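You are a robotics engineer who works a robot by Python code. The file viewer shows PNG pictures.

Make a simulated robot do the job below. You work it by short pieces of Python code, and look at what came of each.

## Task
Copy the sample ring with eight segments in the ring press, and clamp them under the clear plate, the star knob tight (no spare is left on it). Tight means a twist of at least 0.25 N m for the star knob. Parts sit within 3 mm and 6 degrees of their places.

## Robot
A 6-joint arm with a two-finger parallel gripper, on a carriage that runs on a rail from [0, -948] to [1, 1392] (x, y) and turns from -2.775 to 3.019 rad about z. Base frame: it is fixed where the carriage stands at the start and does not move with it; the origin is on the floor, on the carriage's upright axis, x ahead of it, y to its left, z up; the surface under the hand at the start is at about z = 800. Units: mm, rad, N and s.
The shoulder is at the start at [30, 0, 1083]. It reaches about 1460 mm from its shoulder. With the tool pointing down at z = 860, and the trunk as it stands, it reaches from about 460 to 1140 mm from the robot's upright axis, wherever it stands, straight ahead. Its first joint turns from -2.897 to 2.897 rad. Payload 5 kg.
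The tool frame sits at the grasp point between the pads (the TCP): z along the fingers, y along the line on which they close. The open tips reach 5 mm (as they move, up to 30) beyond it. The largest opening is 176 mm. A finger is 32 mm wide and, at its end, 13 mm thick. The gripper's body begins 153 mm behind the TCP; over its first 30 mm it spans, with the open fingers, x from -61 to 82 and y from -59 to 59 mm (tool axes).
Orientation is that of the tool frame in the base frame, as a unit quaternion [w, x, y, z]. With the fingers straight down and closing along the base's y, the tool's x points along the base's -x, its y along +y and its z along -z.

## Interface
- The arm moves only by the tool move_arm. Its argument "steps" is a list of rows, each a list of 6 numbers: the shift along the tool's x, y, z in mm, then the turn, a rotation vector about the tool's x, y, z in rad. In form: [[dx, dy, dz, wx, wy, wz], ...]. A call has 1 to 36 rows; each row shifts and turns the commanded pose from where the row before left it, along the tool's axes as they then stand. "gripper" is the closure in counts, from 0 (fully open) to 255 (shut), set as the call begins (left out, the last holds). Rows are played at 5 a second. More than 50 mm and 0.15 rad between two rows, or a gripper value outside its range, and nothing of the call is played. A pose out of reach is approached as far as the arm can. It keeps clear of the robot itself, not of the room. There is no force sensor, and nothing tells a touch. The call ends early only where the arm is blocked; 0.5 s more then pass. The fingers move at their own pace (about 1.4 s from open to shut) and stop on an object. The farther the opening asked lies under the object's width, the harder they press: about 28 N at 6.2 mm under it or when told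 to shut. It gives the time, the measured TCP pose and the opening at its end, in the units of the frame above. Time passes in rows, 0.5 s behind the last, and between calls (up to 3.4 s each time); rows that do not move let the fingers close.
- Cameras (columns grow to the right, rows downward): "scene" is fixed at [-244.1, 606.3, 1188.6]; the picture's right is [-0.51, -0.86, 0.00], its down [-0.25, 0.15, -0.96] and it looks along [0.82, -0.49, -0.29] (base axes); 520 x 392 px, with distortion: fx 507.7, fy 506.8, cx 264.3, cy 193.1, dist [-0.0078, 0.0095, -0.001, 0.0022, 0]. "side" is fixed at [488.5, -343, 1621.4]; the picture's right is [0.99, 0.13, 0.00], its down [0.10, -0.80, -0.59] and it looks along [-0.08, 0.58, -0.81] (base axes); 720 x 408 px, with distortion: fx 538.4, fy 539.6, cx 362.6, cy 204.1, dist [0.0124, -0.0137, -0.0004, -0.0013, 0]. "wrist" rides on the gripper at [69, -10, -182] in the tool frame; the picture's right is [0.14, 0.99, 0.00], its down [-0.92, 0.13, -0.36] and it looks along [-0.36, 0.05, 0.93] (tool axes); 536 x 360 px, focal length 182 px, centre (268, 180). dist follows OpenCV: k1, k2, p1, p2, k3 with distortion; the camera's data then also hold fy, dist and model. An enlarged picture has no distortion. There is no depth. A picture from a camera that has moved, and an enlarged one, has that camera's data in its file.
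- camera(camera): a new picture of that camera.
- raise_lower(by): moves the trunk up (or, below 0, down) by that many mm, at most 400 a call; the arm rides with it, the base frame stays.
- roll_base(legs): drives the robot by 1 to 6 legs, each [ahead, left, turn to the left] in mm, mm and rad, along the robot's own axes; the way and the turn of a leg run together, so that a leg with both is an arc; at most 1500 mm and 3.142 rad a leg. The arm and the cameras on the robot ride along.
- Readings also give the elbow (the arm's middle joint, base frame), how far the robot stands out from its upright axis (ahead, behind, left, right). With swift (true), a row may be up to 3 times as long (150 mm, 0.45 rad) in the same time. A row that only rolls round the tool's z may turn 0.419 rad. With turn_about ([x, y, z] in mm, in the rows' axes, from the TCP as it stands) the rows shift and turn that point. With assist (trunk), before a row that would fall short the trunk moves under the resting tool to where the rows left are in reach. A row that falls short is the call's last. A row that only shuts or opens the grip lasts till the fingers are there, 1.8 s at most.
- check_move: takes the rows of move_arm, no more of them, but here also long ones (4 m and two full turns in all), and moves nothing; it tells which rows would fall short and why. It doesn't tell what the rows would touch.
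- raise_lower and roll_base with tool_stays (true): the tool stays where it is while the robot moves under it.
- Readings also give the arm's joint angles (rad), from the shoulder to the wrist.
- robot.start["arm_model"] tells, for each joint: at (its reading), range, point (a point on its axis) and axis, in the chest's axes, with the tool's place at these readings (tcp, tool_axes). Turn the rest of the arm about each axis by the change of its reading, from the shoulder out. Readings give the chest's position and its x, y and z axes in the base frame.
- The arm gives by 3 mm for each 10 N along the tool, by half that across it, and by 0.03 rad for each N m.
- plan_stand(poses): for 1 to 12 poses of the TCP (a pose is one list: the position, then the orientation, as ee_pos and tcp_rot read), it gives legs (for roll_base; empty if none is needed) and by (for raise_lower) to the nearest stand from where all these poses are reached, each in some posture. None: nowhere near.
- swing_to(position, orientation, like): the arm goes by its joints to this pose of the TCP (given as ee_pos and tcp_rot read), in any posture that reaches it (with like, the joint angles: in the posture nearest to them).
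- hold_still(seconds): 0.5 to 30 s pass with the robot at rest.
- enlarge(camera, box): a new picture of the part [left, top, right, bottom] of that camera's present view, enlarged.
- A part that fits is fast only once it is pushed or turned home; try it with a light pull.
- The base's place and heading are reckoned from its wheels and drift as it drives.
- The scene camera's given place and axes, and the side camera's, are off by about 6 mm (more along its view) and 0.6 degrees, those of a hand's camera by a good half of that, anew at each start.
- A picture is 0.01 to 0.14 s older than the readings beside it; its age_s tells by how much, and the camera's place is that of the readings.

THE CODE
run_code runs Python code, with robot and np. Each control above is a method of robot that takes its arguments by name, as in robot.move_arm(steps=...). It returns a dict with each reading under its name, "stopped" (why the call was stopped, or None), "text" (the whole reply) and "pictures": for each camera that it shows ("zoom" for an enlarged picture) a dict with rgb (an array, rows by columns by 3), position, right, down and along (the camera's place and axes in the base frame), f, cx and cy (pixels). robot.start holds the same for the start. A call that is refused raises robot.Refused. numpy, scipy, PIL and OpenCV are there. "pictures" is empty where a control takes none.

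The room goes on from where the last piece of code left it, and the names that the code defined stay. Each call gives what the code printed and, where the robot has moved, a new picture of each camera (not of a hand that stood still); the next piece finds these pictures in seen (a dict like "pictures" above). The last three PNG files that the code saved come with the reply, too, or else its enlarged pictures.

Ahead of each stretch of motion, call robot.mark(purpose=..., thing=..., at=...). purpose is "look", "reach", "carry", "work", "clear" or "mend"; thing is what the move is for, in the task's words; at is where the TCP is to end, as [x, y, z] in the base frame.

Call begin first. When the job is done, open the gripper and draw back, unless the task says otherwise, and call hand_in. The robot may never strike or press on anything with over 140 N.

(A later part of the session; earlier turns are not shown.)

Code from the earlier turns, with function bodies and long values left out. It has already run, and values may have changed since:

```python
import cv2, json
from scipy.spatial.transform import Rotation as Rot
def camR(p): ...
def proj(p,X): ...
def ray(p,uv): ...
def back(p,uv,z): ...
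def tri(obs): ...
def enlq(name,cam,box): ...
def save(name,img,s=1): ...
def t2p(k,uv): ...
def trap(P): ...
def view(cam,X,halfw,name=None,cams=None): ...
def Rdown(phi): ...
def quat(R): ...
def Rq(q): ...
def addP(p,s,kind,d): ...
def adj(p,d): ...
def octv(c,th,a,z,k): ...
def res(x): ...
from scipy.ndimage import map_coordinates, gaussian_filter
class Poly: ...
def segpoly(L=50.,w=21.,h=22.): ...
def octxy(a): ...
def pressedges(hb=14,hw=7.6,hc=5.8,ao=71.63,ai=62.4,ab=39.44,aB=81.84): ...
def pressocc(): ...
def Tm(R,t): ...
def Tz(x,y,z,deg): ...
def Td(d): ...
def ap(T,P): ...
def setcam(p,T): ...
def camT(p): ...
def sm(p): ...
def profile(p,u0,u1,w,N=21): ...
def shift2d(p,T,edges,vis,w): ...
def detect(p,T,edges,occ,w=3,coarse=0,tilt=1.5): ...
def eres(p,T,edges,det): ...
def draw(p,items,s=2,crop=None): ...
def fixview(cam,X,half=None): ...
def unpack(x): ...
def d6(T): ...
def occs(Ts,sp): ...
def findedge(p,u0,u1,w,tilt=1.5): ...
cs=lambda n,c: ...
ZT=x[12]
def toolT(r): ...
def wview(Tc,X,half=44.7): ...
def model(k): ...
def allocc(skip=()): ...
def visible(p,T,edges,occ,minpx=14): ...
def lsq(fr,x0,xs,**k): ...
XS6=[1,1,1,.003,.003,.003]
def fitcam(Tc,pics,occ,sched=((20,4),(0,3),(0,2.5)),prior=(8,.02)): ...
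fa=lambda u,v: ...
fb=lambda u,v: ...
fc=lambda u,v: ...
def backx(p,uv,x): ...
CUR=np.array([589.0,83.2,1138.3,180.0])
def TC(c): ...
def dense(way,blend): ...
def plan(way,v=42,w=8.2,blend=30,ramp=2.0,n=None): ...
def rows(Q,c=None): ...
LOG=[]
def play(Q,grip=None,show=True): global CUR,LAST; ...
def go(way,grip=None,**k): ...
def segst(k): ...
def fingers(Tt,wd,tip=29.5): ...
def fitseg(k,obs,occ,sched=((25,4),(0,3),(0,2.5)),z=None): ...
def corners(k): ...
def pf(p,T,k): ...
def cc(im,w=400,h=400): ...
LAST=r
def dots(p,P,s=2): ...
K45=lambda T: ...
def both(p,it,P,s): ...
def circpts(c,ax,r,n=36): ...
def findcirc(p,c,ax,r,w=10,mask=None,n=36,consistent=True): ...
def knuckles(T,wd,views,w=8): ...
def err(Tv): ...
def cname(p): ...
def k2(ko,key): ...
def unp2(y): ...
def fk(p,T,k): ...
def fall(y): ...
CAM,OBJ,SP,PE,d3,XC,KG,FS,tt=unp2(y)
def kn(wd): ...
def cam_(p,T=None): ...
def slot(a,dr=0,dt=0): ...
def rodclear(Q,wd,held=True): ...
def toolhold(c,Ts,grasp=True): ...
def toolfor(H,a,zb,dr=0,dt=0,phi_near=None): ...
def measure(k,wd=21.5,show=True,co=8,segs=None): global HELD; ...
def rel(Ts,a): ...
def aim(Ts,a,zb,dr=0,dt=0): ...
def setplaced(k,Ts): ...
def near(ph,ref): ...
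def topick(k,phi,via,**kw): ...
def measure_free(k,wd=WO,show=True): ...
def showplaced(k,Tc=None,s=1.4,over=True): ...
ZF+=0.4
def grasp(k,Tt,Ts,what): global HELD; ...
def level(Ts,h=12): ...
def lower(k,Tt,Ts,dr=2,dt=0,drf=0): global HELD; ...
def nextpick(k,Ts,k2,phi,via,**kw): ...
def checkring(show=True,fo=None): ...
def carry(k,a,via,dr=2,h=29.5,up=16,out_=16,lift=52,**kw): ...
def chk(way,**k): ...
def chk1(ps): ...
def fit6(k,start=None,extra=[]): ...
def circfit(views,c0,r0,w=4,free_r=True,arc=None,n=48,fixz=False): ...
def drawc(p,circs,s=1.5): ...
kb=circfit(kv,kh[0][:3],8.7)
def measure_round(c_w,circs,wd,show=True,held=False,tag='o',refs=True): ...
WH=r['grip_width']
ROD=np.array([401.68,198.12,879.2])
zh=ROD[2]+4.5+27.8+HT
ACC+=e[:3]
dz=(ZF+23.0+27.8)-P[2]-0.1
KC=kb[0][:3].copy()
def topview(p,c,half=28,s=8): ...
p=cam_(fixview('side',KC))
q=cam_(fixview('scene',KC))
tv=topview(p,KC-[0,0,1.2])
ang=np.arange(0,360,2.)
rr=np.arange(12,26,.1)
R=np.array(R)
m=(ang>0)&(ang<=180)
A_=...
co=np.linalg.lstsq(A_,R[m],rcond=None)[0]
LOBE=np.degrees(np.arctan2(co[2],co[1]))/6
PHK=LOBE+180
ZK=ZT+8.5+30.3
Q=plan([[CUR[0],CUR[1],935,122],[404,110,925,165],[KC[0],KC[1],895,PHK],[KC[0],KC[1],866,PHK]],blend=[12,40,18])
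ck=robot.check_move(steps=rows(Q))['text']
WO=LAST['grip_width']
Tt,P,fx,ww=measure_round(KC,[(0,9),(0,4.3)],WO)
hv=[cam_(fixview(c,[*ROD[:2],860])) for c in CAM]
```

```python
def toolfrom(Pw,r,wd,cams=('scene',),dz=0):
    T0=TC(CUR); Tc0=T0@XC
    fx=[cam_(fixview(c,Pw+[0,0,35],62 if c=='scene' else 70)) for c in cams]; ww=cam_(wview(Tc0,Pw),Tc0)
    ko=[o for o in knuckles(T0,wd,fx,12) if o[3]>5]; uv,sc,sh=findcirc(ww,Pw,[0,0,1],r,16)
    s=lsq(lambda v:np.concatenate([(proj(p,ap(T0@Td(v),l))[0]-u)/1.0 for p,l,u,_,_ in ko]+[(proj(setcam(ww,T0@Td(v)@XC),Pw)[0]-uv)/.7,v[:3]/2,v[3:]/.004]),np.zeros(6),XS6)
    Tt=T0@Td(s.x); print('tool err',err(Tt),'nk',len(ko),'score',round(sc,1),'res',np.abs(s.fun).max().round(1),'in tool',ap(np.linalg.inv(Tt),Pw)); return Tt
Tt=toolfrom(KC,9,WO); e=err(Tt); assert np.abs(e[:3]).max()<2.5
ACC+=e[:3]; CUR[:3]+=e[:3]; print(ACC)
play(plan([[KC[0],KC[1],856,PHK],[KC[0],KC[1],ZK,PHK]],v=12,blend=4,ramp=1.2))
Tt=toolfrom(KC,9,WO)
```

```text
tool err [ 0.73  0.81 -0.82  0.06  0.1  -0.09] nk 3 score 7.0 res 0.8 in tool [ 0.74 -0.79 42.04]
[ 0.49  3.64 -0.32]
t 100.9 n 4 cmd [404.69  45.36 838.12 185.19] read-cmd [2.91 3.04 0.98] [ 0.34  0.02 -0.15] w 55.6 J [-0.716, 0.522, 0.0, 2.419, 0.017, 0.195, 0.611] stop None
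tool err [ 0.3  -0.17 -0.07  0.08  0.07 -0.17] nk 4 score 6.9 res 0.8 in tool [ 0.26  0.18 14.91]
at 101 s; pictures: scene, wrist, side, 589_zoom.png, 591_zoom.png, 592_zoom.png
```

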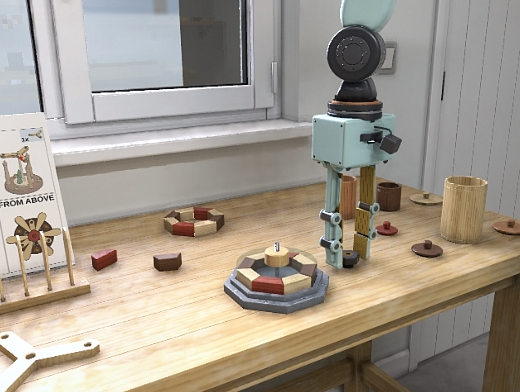

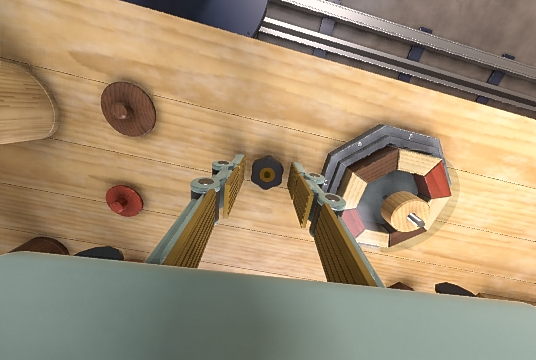

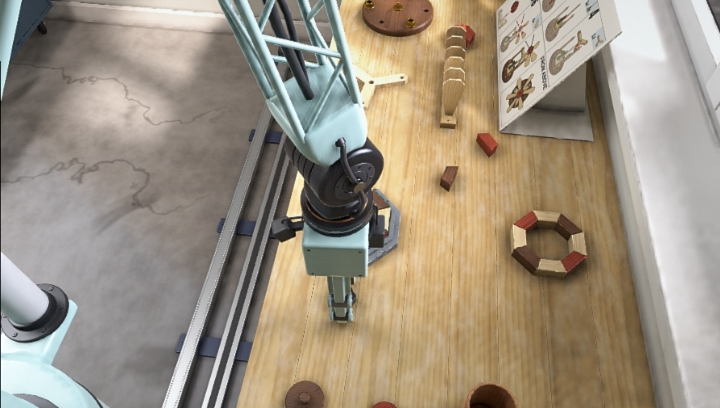

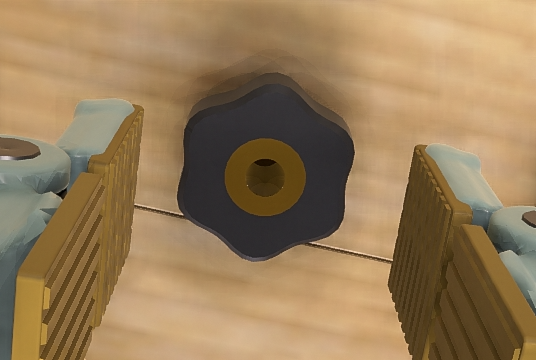

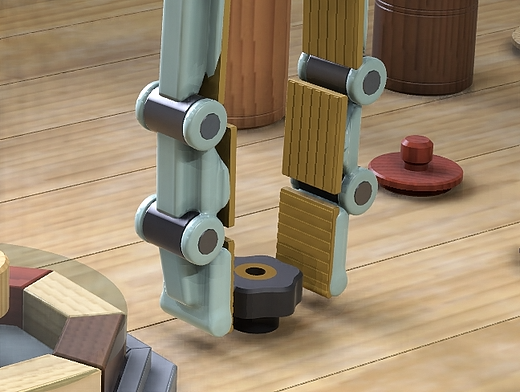

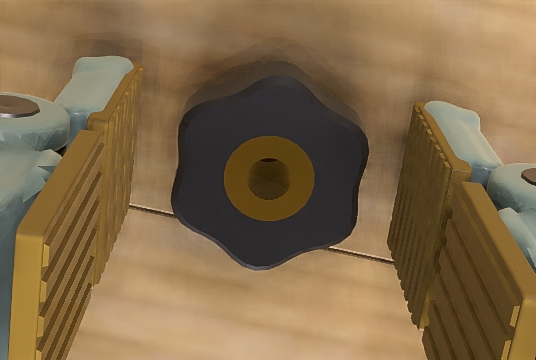

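```python
r=play([CUR.copy()],255); WK=r['grip_width']; assert 33<WK<40
KT=14.95; KH=23.85; zh=ROD[2]+4.5+KH+KT
Q=plan([[CUR[0],CUR[1]+4,895,200],[403,150,zh+14,278],[ROD[0],ROD[1],zh+14,300],[ROD[0],ROD[1],zh,300]],blend=[30,30,10],v=36,w=8.4,ramp=2.2); ck=robot.check_move(steps=rows(Q))['text']; print(ck,len(Q)); assert 'every row' in ck
robot.mark(purpose='carry',thing='star knob',at=[ROD[0],ROD[1],zh-8])
play(Q)
Tt,P,fx,ww=measure_round(np.r_[CUR[:2],CUR[2]-KT],[(0,9),(0,4.3),(-KH,10.9)],WK); print('acc',ACC+err(Tt)[:3],'hole-rod',P-ROD)
```

```text
t 101.8 n 1 cmd [404.69  45.36 838.12 185.19] read-cmd [3.01 3.14 0.88] [ 0.34  0.02 -0.15] w 40.1 J [-0.716, 0.522, 0.0, 2.419, 0.017, 0.195, 0.613] stop None
Traceback (most recent call last):
  File "code71", line 2, in <module>
    r=play([CUR.copy()],255); WK=r['grip_width']; assert 33<WK<40
                                                         ^^^^^^^^
AssertionError
at 102 s; pictures: scene, wrist, side
```

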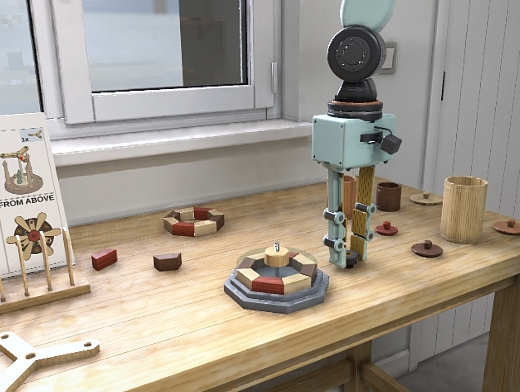

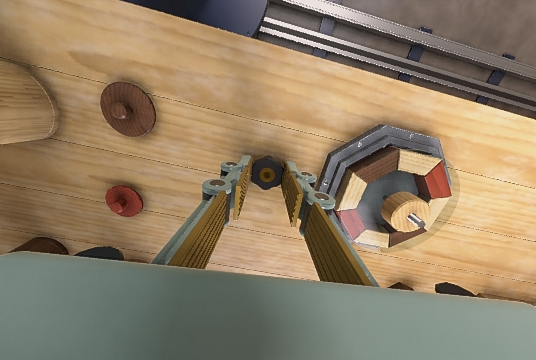

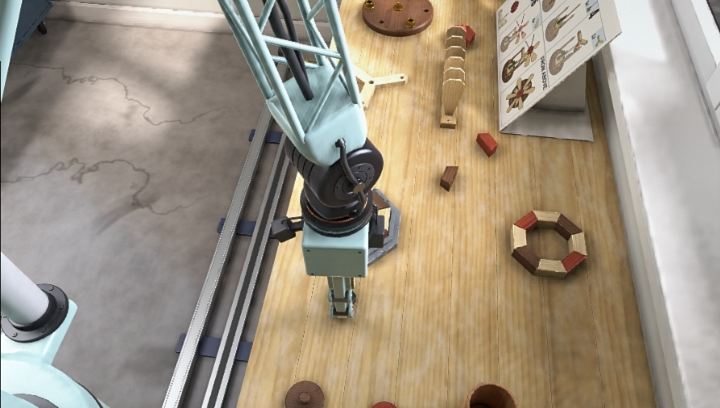

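```python
Tc0=TC(CUR)@XC; ww=cam_(wview(Tc0,KC),Tc0); save('o',ww['rgb'],2)
```

```text
at 102 s; pictures: o.png
```

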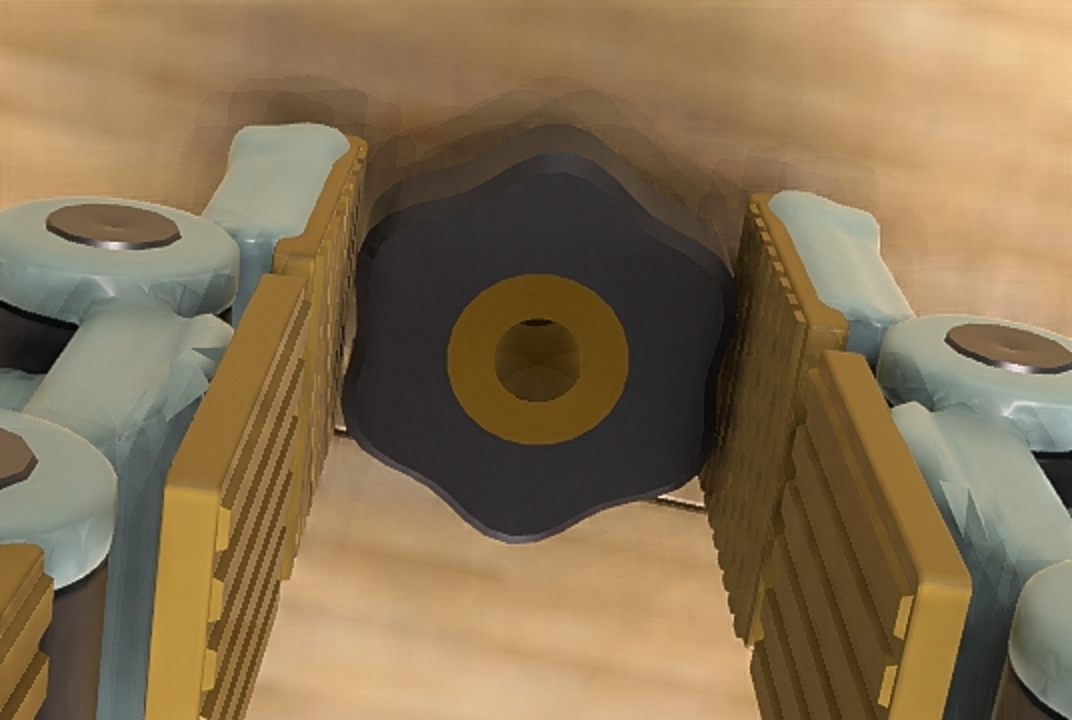

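```python
WK=40.1; KT=14.95; KH=23.85; zh=ROD[2]+4.5+KH+KT
Q=plan([[CUR[0],CUR[1]+4,895,200],[403,150,zh+14,278],[ROD[0],ROD[1],zh+14,300],[ROD[0],ROD[1],zh,300]],blend=[30,30,10],v=36,w=8.4,ramp=2.2); ck=robot.check_move(steps=rows(Q))['text']; print(ck,len(Q)); assert 'every row' in ck
robot.mark(purpose='carry',thing='star knob',at=[ROD[0],ROD[1],zh-8])
play(Q)
Tt,P,fx,ww=measure_round(np.r_[CUR[:2],CUR[2]-KT],[(0,9),(0,4.3),(-KH,10.9)],WK); print('acc',ACC+err(Tt)[:3],'hole-rod',P-ROD)
```

```text
every row is in reach 17
t 105.9 n 17 cmd [401.68 198.12 922.5  300.  ] read-cmd [3.92 1.48 1.7 ] [ 0.51 -0.03 -0.  ] w 40.1 J [-0.908, 0.469, 0.0, 2.147, 0.009, 0.518, -1.194] stop None
tool err [-0.03 -0.86  1.74  0.28  0.03 -0.3 ] centre [401.63 197.33 909.66] fixed only [401.65 197.39 909.65] [0.07 0.07] scores [ 6.8 10.  11.1] in tool [-0.01  0.01 14.58] nk 7 res 2.4
acc [0.46 2.78 1.42] hole-rod [-0.05 -0.79 30.46]
at 106 s; pictures: scene, wrist, side, o.png
```

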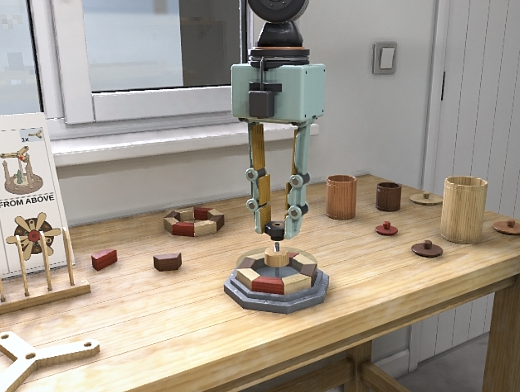

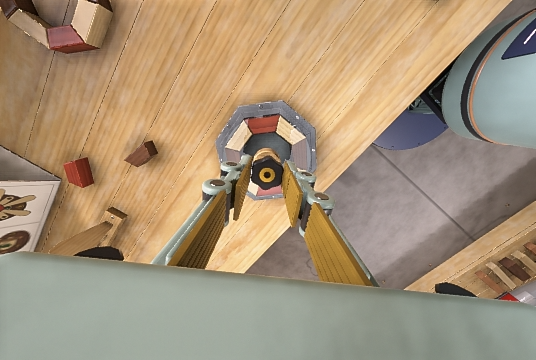

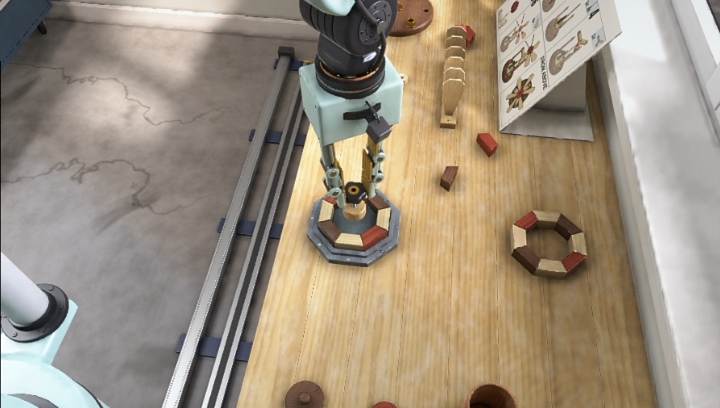

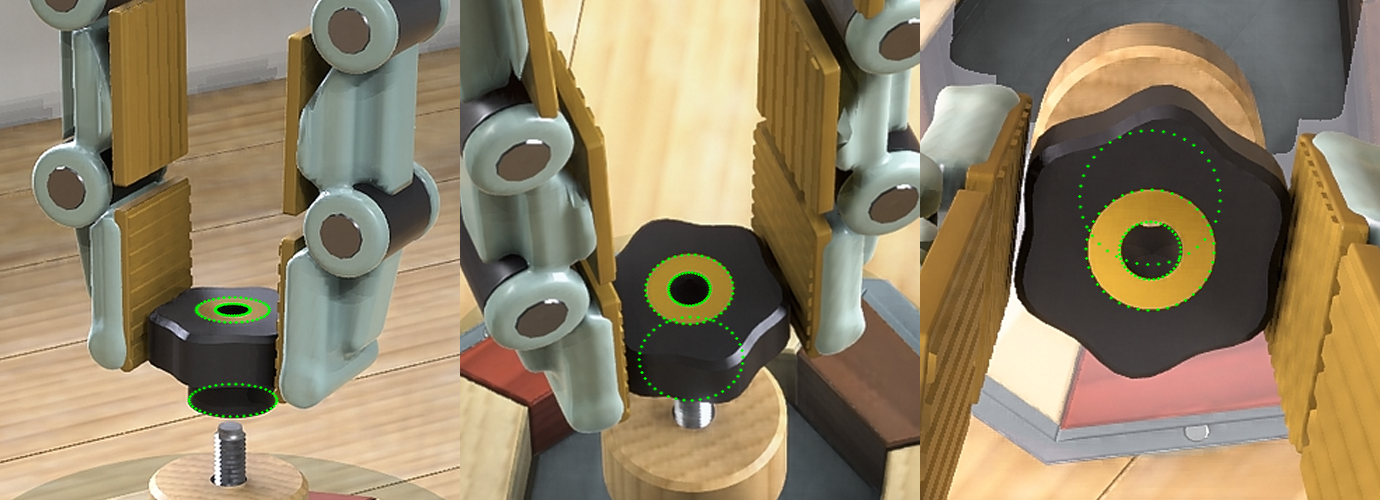

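```python
e=err(Tt); ACC+=e[:3]; CUR[:3]+=e[:3]; KT=14.6
play(plan([CUR+[0,0.75,-3,0],CUR+[0,0.75,-11,0]],v=3.5,blend=0.5,ramp=1.2))
Tt,P,fx,ww=measure_round(np.r_[ROD[:2],CUR[2]-KT+1],[(0,9),(0,4.3),(-KH,10.9)],WK); print('hole-rod',P-ROD,'foot under rod top',ROD[2]-P[2]+KH)
```

```text
t 107.3 n 5 cmd [401.65 198.01 913.24 300.  ] read-cmd [ 2.15  1.99 -0.04] [ 0.55 -0.19 -0.  ] w 40.1 J [-0.909, 0.485, 0.0, 2.155, 0.009, 0.494, -1.192] stop None
tool err [-0.69 -0.29 -0.81  0.29  0.   -0.08] centre [400.89 197.79 897.8 ] fixed only [400.9  197.85 897.79] [0.04 0.04] scores [ 7.  10.  10.8] in tool [-0.04  0.06 14.63] nk 7 res 2.4
hole-rod [-0.79 -0.33 18.6 ] foot under rod top 5.246124326503242
at 107 s; pictures: scene, wrist, side, o.png
```

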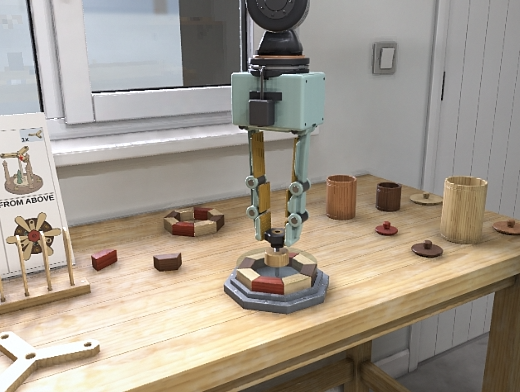

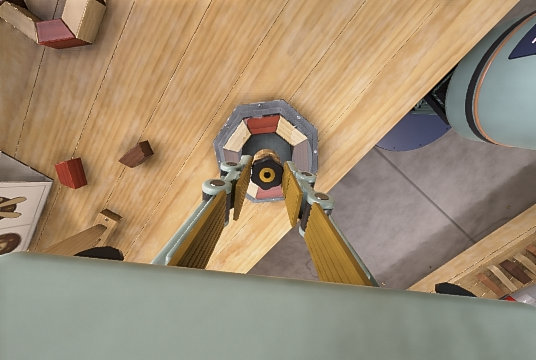

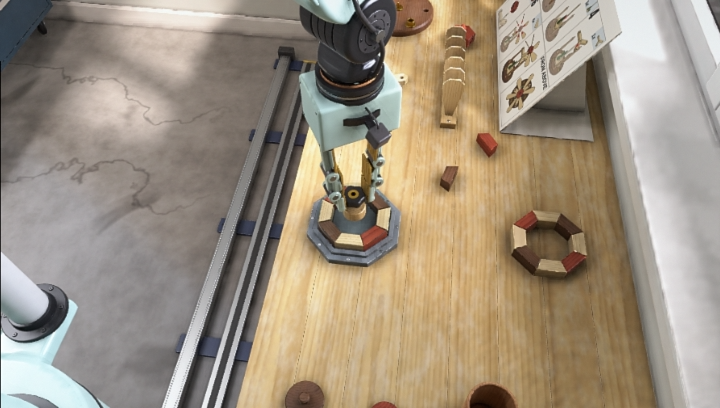

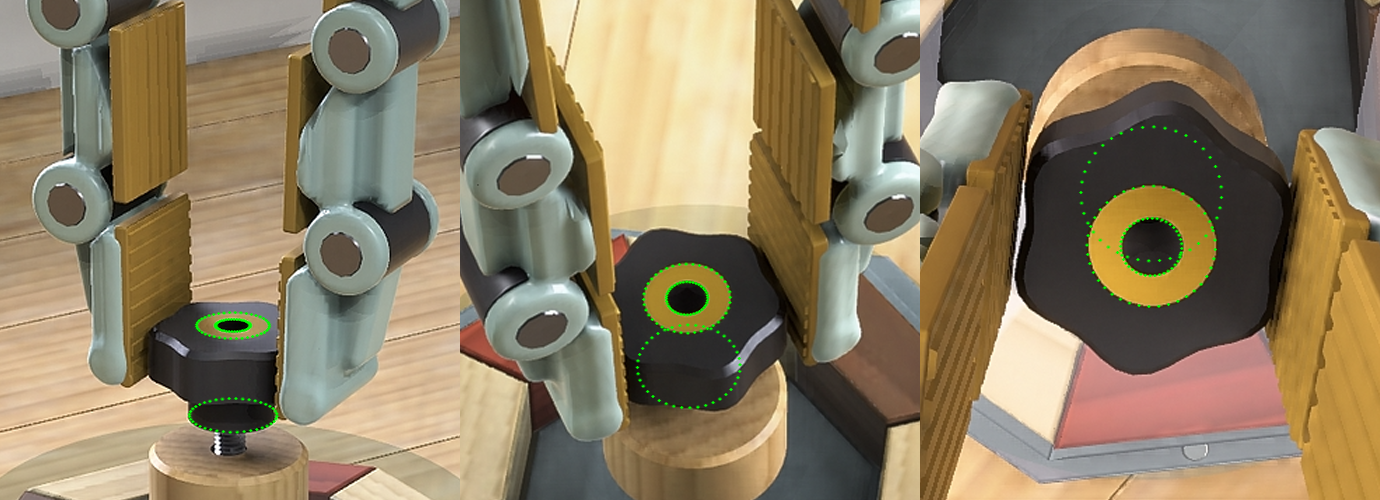

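```python
e=err(Tt); ACC+=e[:3]; CUR[:3]+=e[:3]
play(plan([CUR+[0.7,0.3,-2,0],CUR+[0.7,0.3,-6.5,0]],v=3,blend=0.5,ramp=1.0))
Tt,P,fx,ww=measure_round(np.r_[ROD[:2],CUR[2]-KT+1],[(0,9),(0,4.3),(-KH,10.9)],WK); print('hole-rod',P-ROD,'foot under rod top',ROD[2]-P[2]+KH,'gap to hub',P[2]-KH-864.7)
```

```text
t 108.2 n 4 cmd [401.66 198.02 905.93 300.  ] read-cmd [3.14 3.18 3.17] [0.47 0.13 0.1 ] w 40.1 J [-0.908, 0.492, 0.0, 2.152, 0.01, 0.494, -1.196] stop None
tool err [ 0.1   0.1   2.87  0.17  0.17 -0.09] centre [401.6  198.23 893.82] fixed only [401.6  198.28 893.81] [0.03 0.03] scores [ 7.1  9.7 10.7] in tool [-0.12  0.06 14.98] nk 7 res 2.5
hole-rod [-0.08  0.11 14.62] foot under rod top 9.227731058164956 gap to hub 5.272268941835023
at 108 s; pictures: scene, wrist, side, o.png
```

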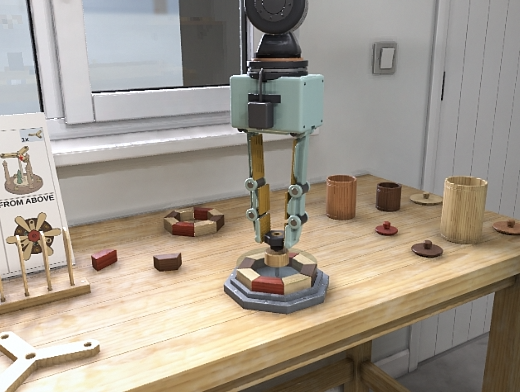

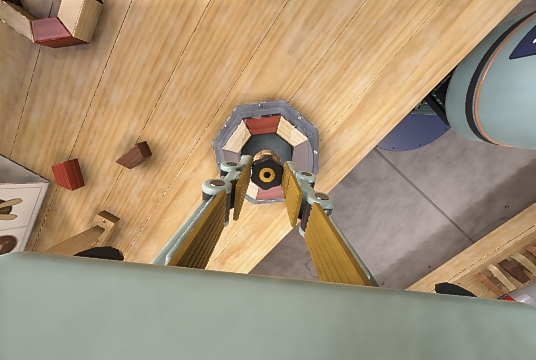

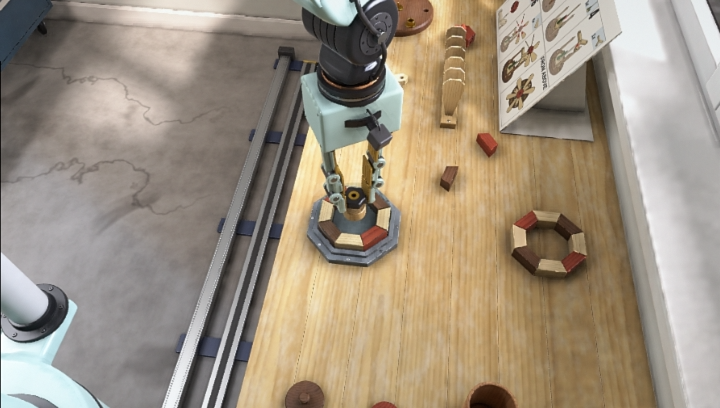

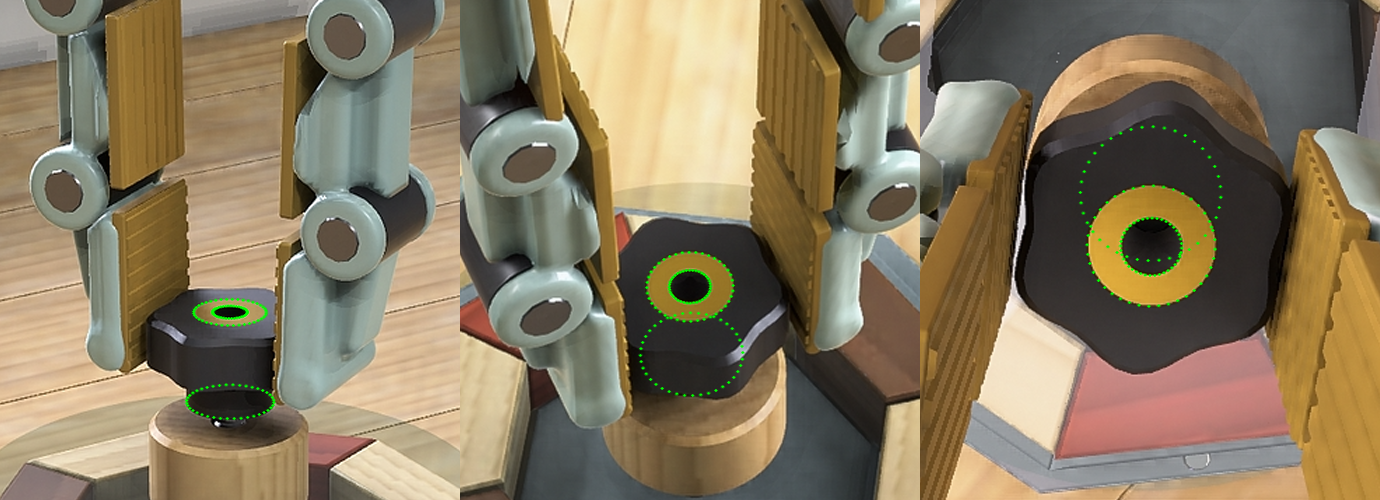

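```python
def roll(to,w=20,ramp=1.5,n=None):
    return plan([[*CUR[:3],to]],w=w,ramp=ramp,n=n)
def knobstate(wd,zguess,show=True):
    T0=TC(CUR); c=np.r_[ROD[:2],zguess]
    sc=cam_(fixview('scene',c+[0,0,5])); sd=cam_(fixview('side',c)); Tc0=T0@XC; ww=cam_(wview(Tc0,c),Tc0)
    out=[]
    for p in (sc,sd):
        uv,s_,sh=findcirc(p,c,[0,0,1],9,9); zz=np.arange(zguess-4,zguess+4,.02); U=proj(p,np.c_[np.tile(ROD[:2],(len(zz),1)),zz]); j=np.argmin(np.linalg.norm(U-uv,axis=1)); out.append((round(zz[j],2),round(float(s_),1),round(float(np.linalg.norm(U[j]-uv)),1)))
    uv,s_,sh=findcirc(ww,c,[0,0,1],9,16); cw=back(ww,uv,zguess)[0]
    # lobe phase against the tool, from the outline in the wrist view
    tv=topview(ww,cw-[0,0,1.5]); ang=np.arange(0,360,2.); rr=np.arange(15,24,.1); g=gaussian_filter(tv.astype(float).sum(2),1); R=[]
    for a in ang:
        I=map_coordinates(g,[224-8*rr*np.sin(np.radians(a))-.5,224+8*rr*np.cos(np.radians(a))-.5],order=1); R.append(rr[np.argmax(I>I[0]+45)] if (I>I[0]+45).any() else np.nan)
    R=np.array(R); da=(ang-CUR[3])%360; m=(da>125)&(da<235)&(R>16.5)&(R<22.5)
    A_=np.c_[np.ones(m.sum()),np.cos(np.radians(6*da[m])),np.sin(np.radians(6*da[m])),np.cos(np.radians(da[m])),np.sin(np.radians(da[m]))]
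    co=np.linalg.lstsq(A_,R[m],rcond=None)[0]; ph=np.degrees(np.arctan2(co[2],co[1]))/6
    print('top z (z,score,res) scene/side',out,'| gap',[round(o[0]-KH-864.7,2) for o in out],'| lobe vs tool x %.1f amp %.2f n %d'%(ph,np.hypot(*co[1:3]),m.sum()),'| knob in tool',ap(np.linalg.inv(T0),cw))
    if show: save('o',np.hstack([cc(drawc(p,[],1.4),460,500) for p in (sc,sd,ww)]))
    return out,ph
knobstate(WK,893.8,False)
robot.mark(purpose='work',thing='star knob',at=[ROD[0],ROD[1],908])
play(roll(66))
knobstate(WK,893.0)
```

```text
top z (z,score,res) scene/side [(np.float64(893.74), 7.1, 0.2), (np.float64(894.08), 9.6, 0.0)] | gap [np.float64(5.19), np.float64(5.53)] | lobe vs tool x 0.4 amp 1.26 n 55 | knob in tool [ 0.98  0.01 12.13]
t 111.5 n 14 cmd [401.66 198.02 905.93  66.  ] read-cmd [4.24 3.58 2.27] [ 0.35  0.09 -0.24] w 40.1 J [-0.908, 0.494, 0.0, 2.154, 0.01, 0.49, 2.892] stop None
top z (z,score,res) scene/side [(np.float64(894.38), 1.9, 9.6), (np.float64(893.28), 8.9, 0.0)] | gap [np.float64(5.83), np.float64(4.73)] | lobe vs tool x 1.6 amp 1.30 n 55 | knob in tool [ 0.74  0.04 12.93]
at 111 s; pictures: scene, wrist, side, o.png
```

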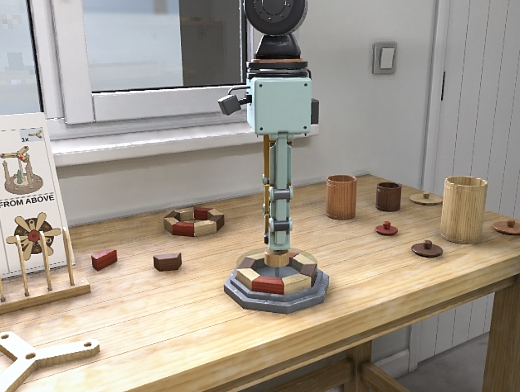

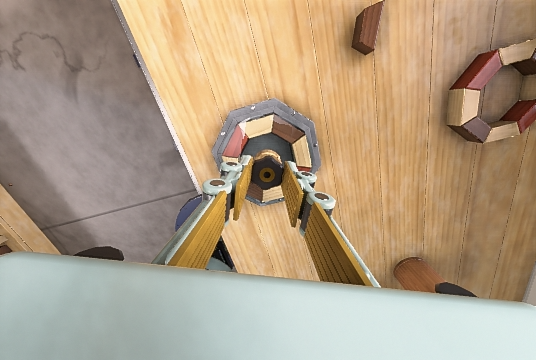

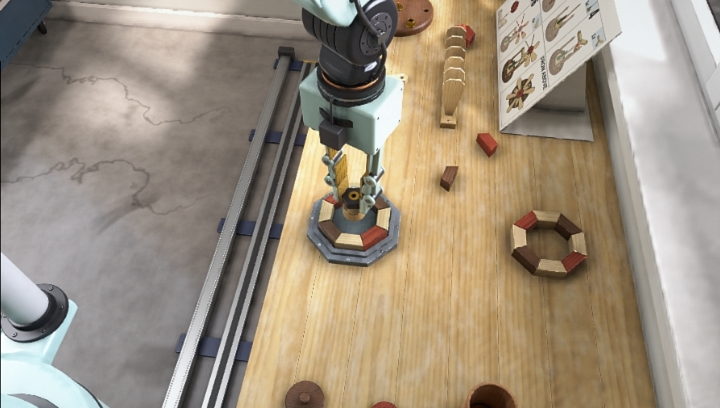

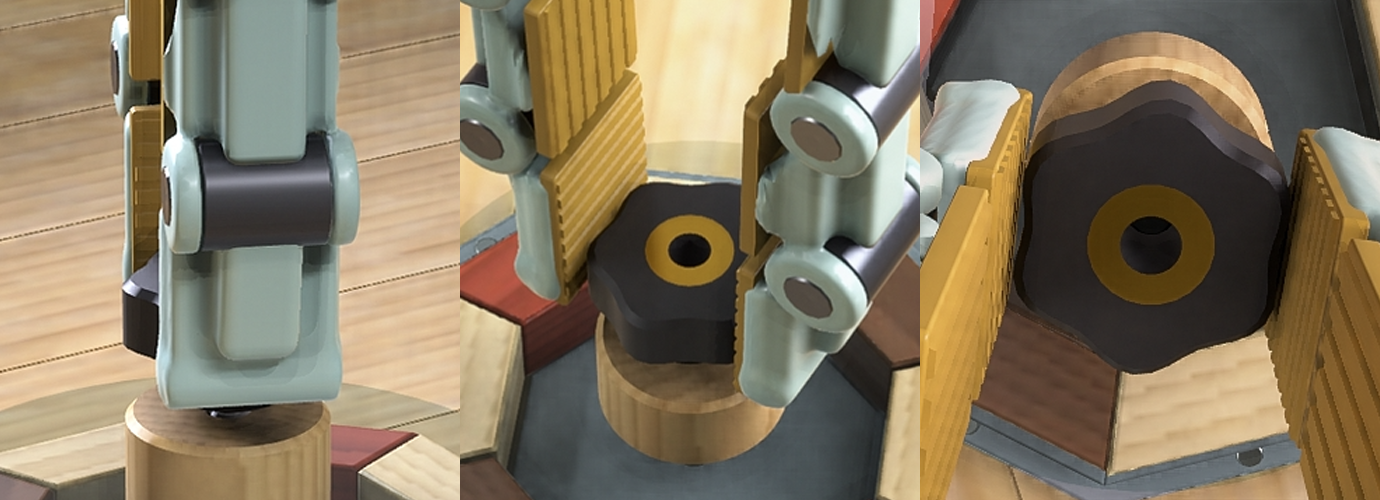

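```python
def rewind(to,dz=0):
    Q=roll(to,w=23,ramp=1.5); Q[:,2]+=dz
    assert abs(Q[0,3]-CUR[3])<8.5
    Q=np.vstack([CUR,CUR,Q]); ck=robot.check_move(steps=rows(Q))['text']; assert 'every row' in ck,ck
    play(Q,181)
def turn(to,w=21,**k):
    Q=np.vstack([CUR,roll(to,w=w,**k)]); play(Q,255)
rewind(367.5); knobstate(51,893.0,False)
turn(67.5); o=knobstate(WK,892.0)
```

```text
t 116.2 n 17 cmd [401.66 198.02 905.93 367.5 ] read-cmd [4.94 3.88 0.17] [ 0.11  0.01 -0.05] w 50.8 J [-0.911, 0.497, 0.0, 2.15, 0.002, 0.492, -2.363] stop None
top z (z,score,res) scene/side [(np.float64(892.94), 6.0, 0.2), (np.float64(889.0), 1.7, 8.0)] | gap [np.float64(4.39), np.float64(0.45)] | lobe vs tool x -3.8 amp 1.02 n 37 | knob in tool [-0.79  0.89 12.93]
t 121.5 n 17 cmd [401.66 198.02 905.93  67.5 ] read-cmd [ 3.54  2.88 -1.83] [0.25 0.03 0.07] w 40.1 J [-0.909, 0.497, 0.0, 2.154, 0.005, 0.483, 2.869] stop None
top z (z,score,res) scene/side [(np.float64(891.08), 2.0, 9.6), (np.float64(892.28), 9.0, 0.0)] | gap [np.float64(2.53), np.float64(3.73)] | lobe vs tool x 0.3 amp 1.19 n 54 | knob in tool [-1.    0.22 13.93]
at 121 s; pictures: scene, wrist, side, o.png
```

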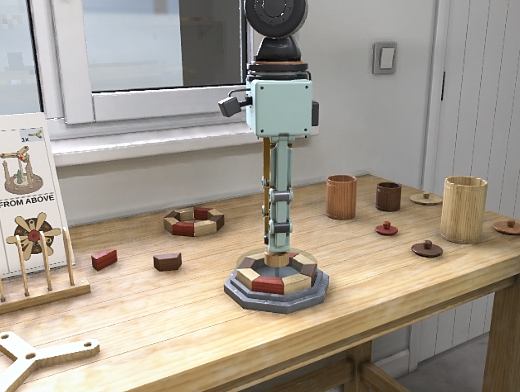

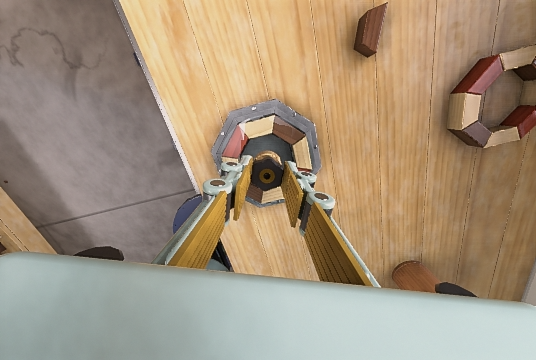

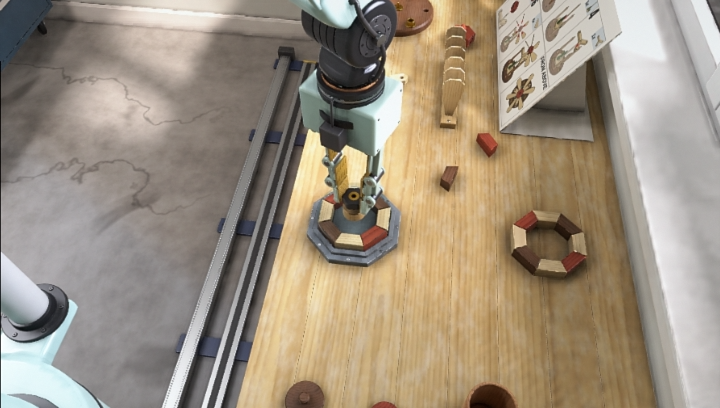

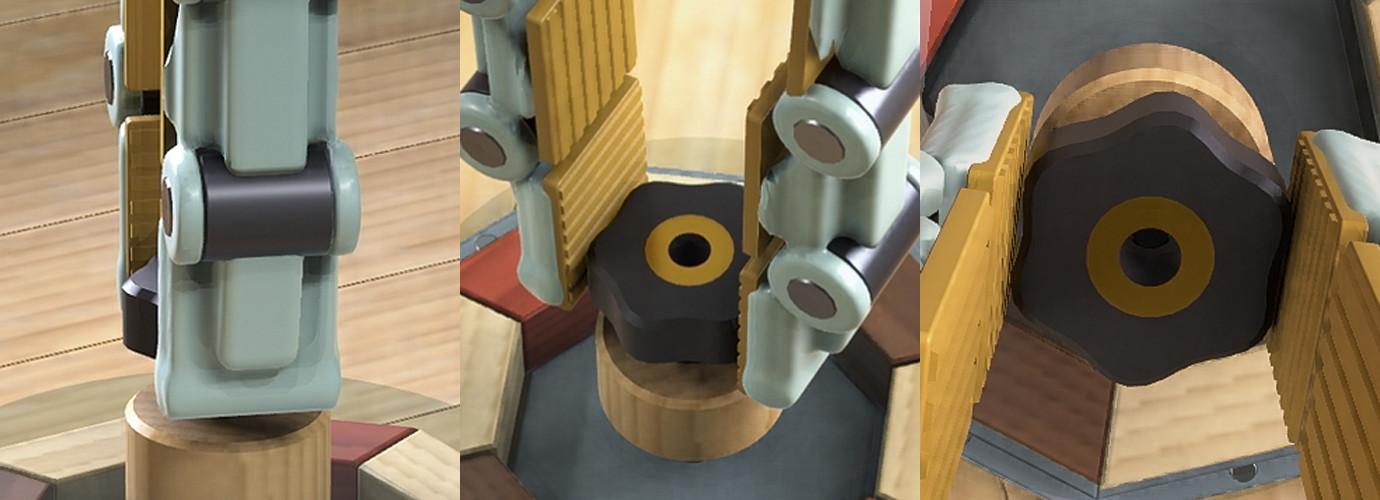

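```python
def rewind(to,d=(0,0,0)):
    Q=roll(to,w=23,ramp=1.5); Q[:,:3]+=d
    assert abs(Q[0,3]-CUR[3])<8.5
    Q=np.vstack([CUR,Q]); ck=robot.check_move(steps=rows(Q))['text']; assert 'every row' in ck,ck
    play(Q,181)
rewind(367.5,(-0.5,-0.7,-1.0)); knobstate(51,892.0,False)
turn(67.5); o=knobstate(WK,891.0,False)
rewind(367.5,(0,0,-1.0)); knobstate(51,891.0,False)
turn(67.5); o=knobstate(WK,890.0)
```

```text
t 126.7 n 16 cmd [401.16 197.32 904.93 367.5 ] read-cmd [ 4.54  4.08 -0.43] [ 0.44  0.26 -0.05] w 50.1 J [-0.908, 0.499, 0.0, 2.154, 0.016, 0.489, -2.379] stop None
top z (z,score,res) scene/side [(np.float64(891.88), 6.0, 0.2), (np.float64(888.0), 1.1, 6.4)] | gap [np.float64(3.33), np.float64(-0.55)] | lobe vs tool x -0.9 amp 1.24 n 37 | knob in tool [ 0.41  0.13 12.93]
t 131.8 n 17 cmd [401.16 197.32 904.93  67.5 ] read-cmd [3.54 3.38 0.17] [ 0.1   0.06 -0.09] w 40.1 J [-0.911, 0.499, 0.0, 2.154, 0.0, 0.487, 2.873] stop None
top z (z,score,res) scene/side [(np.float64(889.74), 2.3, 5.8), (np.float64(891.18), 9.0, 0.0)] | gap [np.float64(1.19), np.float64(2.63)] | lobe vs tool x -0.4 amp 1.16 n 53 | knob in tool [ 0.11  0.26 13.93]
t 137.1 n 16 cmd [401.16 197.32 903.93 367.5 ] read-cmd [4.04 2.98 1.27] [ 0.11  0.01 -0.05] w 50.5 J [-0.908, 0.499, 0.0, 2.154, 0.009, 0.487, -2.37] stop None
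top z (z,score,res) scene/side [(np.float64(890.82), 6.0, 0.4), (np.float64(894.42), 0.9, 2.8)] | gap [np.float64(2.27), np.float64(5.87)] | lobe vs tool x -1.3 amp 1.22 n 38 | knob in tool [ 0.01 -0.6  12.93]
t 142.2 n 17 cmd [401.16 197.32 903.93  67.5 ] read-cmd [ 3.84  3.18 -0.83] [ 0.32 -0.06 -0.09] w 39.8 J [-0.909, 0.501, 0.0, 2.155, 0.002, 0.48, 2.875] stop None
top z (z,score,res) scene/side [(np.float64(888.44), 2.2, 7.6), (np.float64(890.18), 9.0, 0.0)] | gap [np.float64(-0.11), np.float64(1.63)] | lobe vs tool x 0.9 amp 1.07 n 52 | knob in tool [-0.44  0.22 13.93]
at 142 s; pictures: scene, wrist, side, o.png
```

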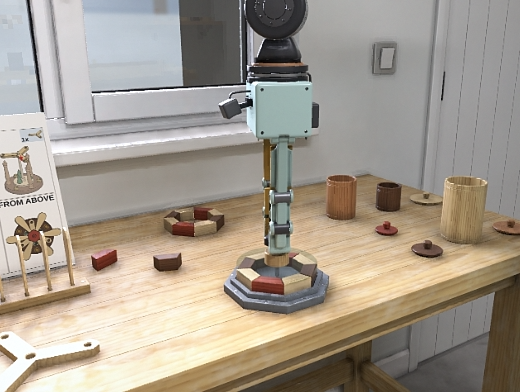

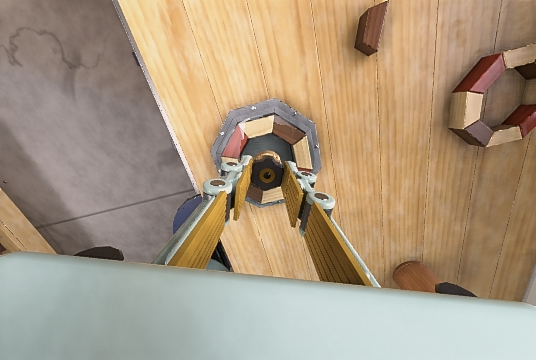

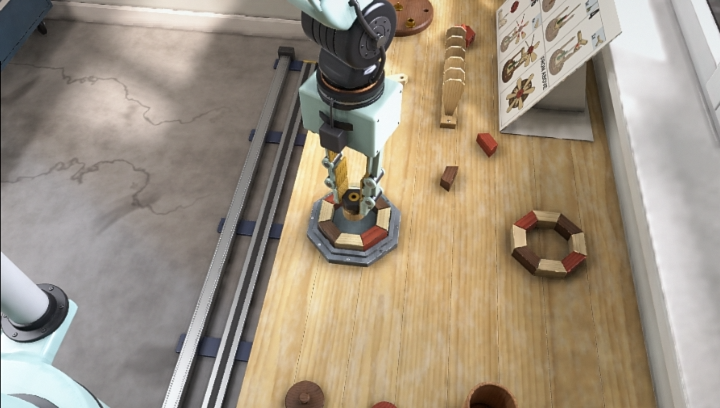

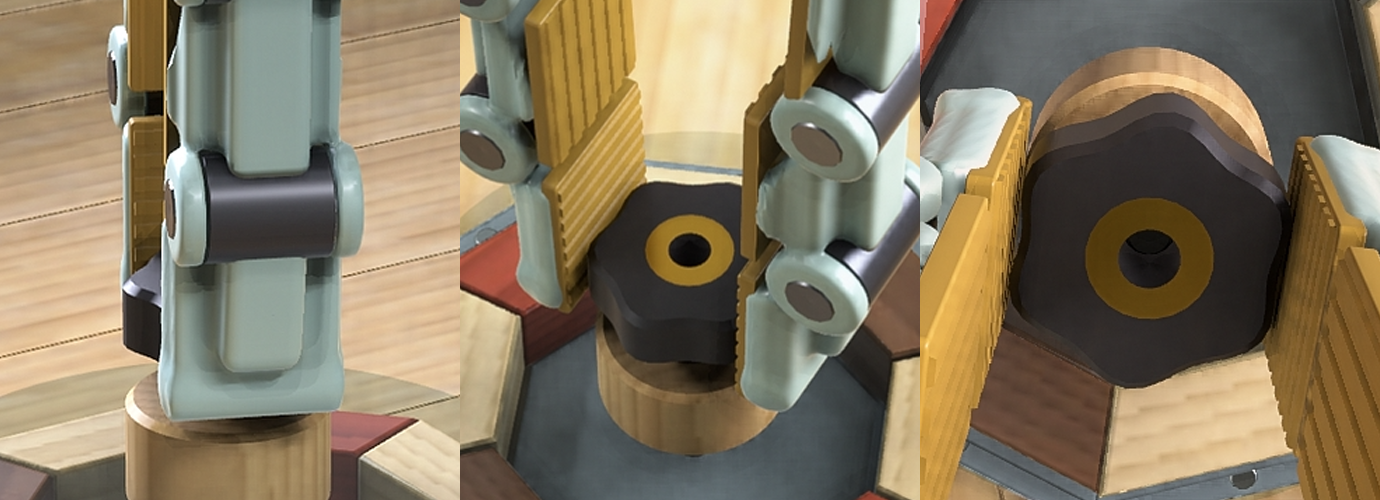

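```python
rewind(367.5,(0,0,-1.0)); knobstate(51,890.0,False)
turn(67.5,w=18,ramp=2.5); o=knobstate(WK,889.0)
```

```text
t 147.3 n 16 cmd [401.16 197.32 902.93 367.5 ] read-cmd [4.34 4.28 0.17] [0.21 0.36 0.07] w 50.2 J [-0.906, 0.501, 0.0, 2.154, 0.016, 0.487, -2.379] stop None
top z (z,score,res) scene/side [(np.float64(889.76), 6.0, 0.0), (np.float64(886.0), 1.0, 2.6)] | gap [np.float64(1.21), np.float64(-2.55)] | lobe vs tool x -1.6 amp 1.18 n 37 | knob in tool [-0.15 -0.54 12.93]
t 152.4 n 21 cmd [401.16 197.32 902.93  67.5 ] read-cmd [ 3.84  5.28 -0.93] [ 0.64 -0.13 -0.18] w 40.5 J [-0.908, 0.501, 0.0, 2.159, 0.01, 0.473, 2.866] stop None
top z (z,score,res) scene/side [(np.float64(888.02), 2.2, 7.8), (np.float64(889.1), 9.0, 0.0)] | gap [np.float64(-0.53), np.float64(0.55)] | lobe vs tool x -0.0 amp 0.91 n 51 | knob in tool [-0.44  0.18 13.93]
at 152 s; pictures: scene, wrist, side, o.png
```

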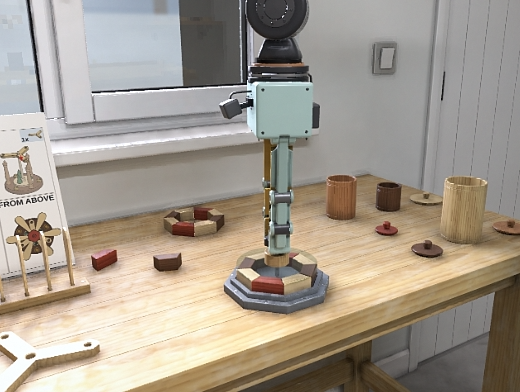

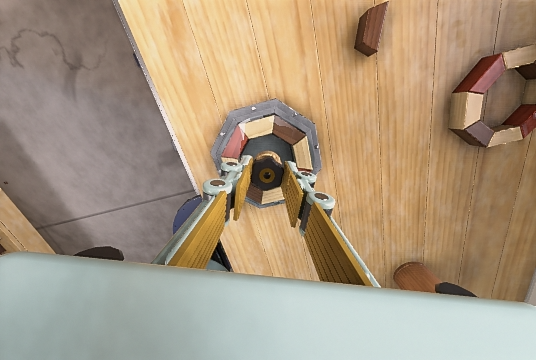

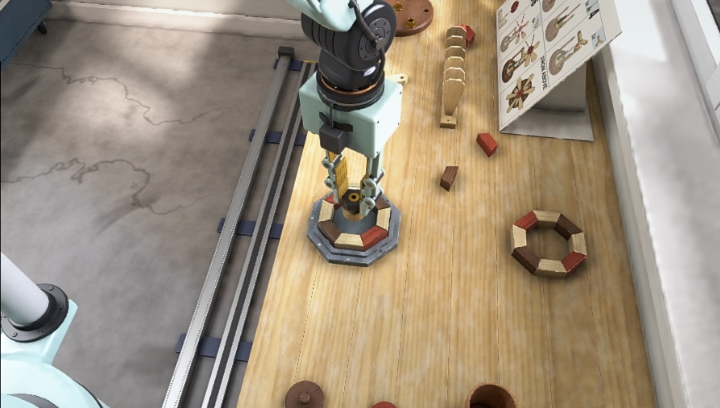

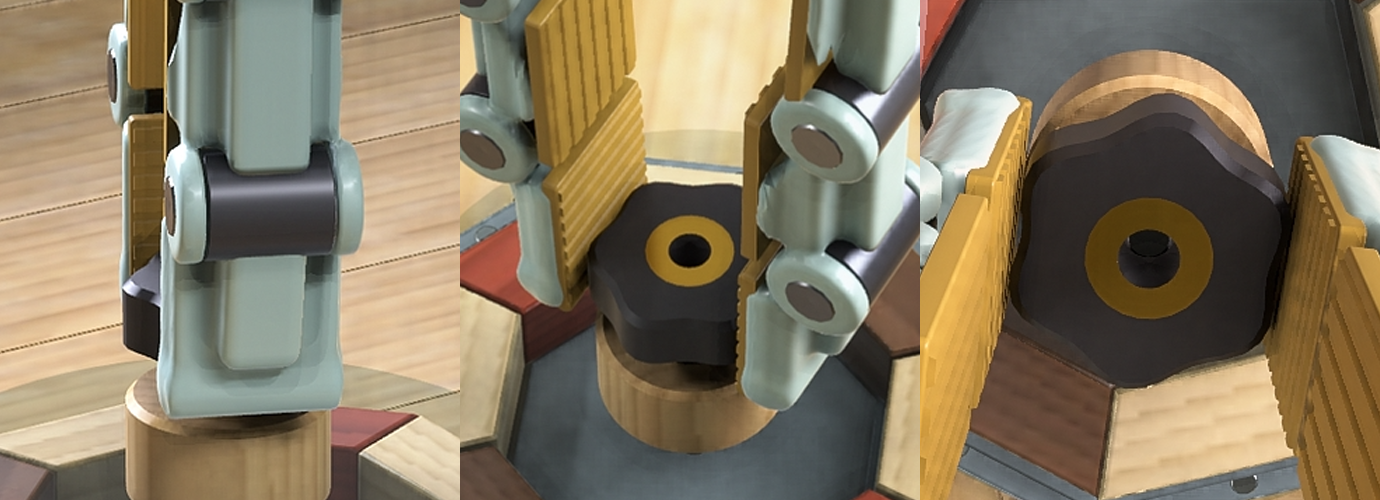

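```python
rewind(307.5,(0,0,-0.6)); knobstate(51,888.8,False)
turn(227.5,w=10,ramp=1.5); o=knobstate(WK,888.6)
```

```text
t 156.4 n 13 cmd [401.16 197.32 902.33 307.5 ] read-cmd [3.44 2.58 1.07] [0.51 0.   0.04] w 50.3 J [-0.908, 0.499, 0.0, 2.159, 0.012, 0.478, -1.332] stop None
top z (z,score,res) scene/side [(np.float64(888.8), 6.5, 0.0), (np.float64(889.08), 9.2, 0.4)] | gap [np.float64(0.25), np.float64(0.53)] | lobe vs tool x -2.1 amp 1.26 n 55 | knob in tool [ 0.01 -0.4  13.53]
t 159.4 n 11 cmd [401.16 197.32 902.33 227.5 ] read-cmd [3.24 2.98 0.77] [ 0.09 -0.21  0.55] w 40.3 J [-0.911, 0.501, 0.0, 2.155, 0.002, 0.482, 0.072] stop None
top z (z,score,res) scene/side [(np.float64(891.24), 1.7, 9.2), (np.float64(889.16), 3.9, 0.0)] | gap [np.float64(2.69), np.float64(0.61)] | lobe vs tool x -0.2 amp 1.23 n 54 | knob in tool [-0.36  0.15 13.73]
at 159 s; pictures: scene, wrist, side, o.png
```

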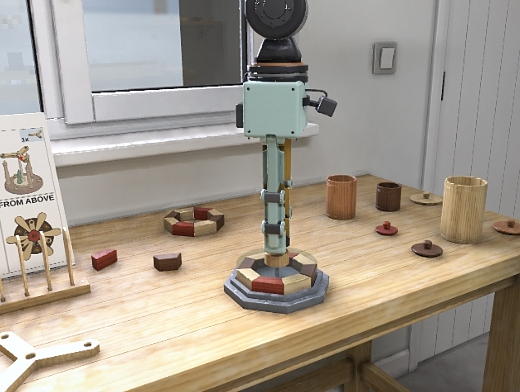

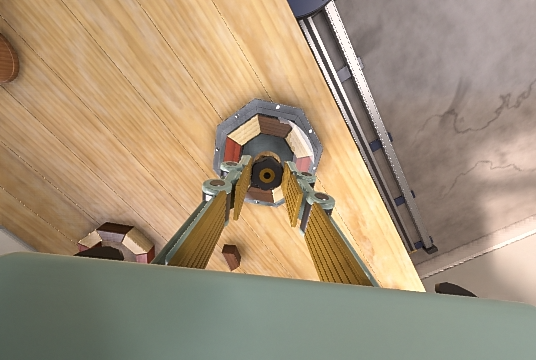

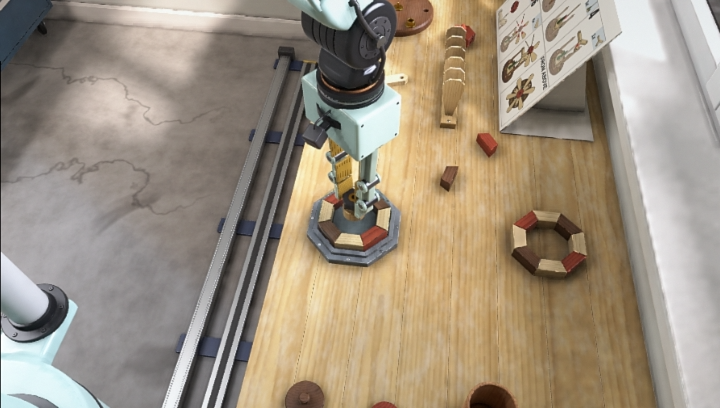

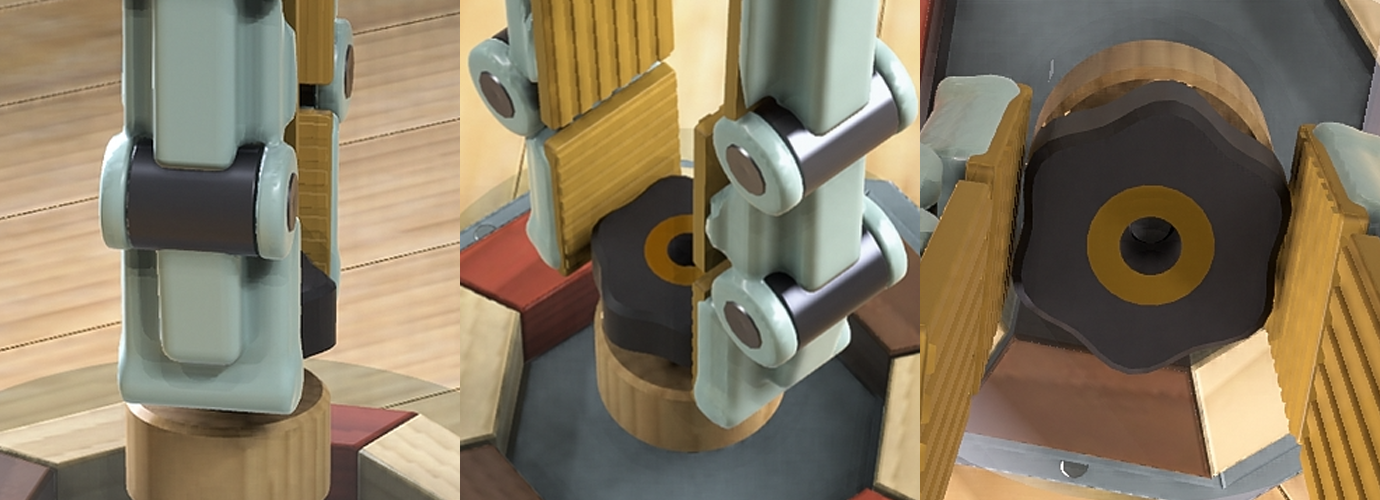

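```python
play(roll(207.5,w=5,ramp=1.2)); o=knobstate(WK,888.6)
print([round(float(np.degrees(Rot.from_matrix(Rq(l[2])@Rdown(l[0][3]).T).as_rotvec()[2])),2) for l in LOG[-16:]])
```

```text
t 160.9 n 6 cmd [401.16 197.32 902.33 207.5 ] read-cmd [3.24 3.08 0.67] [0.33 0.08 0.41] w 39.7 J [-0.908, 0.501, 0.0, 2.155, 0.01, 0.482, 0.412] stop None
top z (z,score,res) scene/side [(np.float64(888.78), 2.4, 3.2), (np.float64(884.6), 2.2, 6.4)] | gap [np.float64(0.23), np.float64(-3.95)] | lobe vs tool x 8.5 amp 1.13 n 54 | knob in tool [-0.24  0.19 13.73]
[-0.15, -0.0, -0.0, 0.1, -0.24, -0.05, 0.07, -0.05, -0.09, -0.05, -0.09, 0.07, -0.18, 0.04, 0.55, 0.41]
at 161 s; pictures: scene, wrist, side, o.png
```

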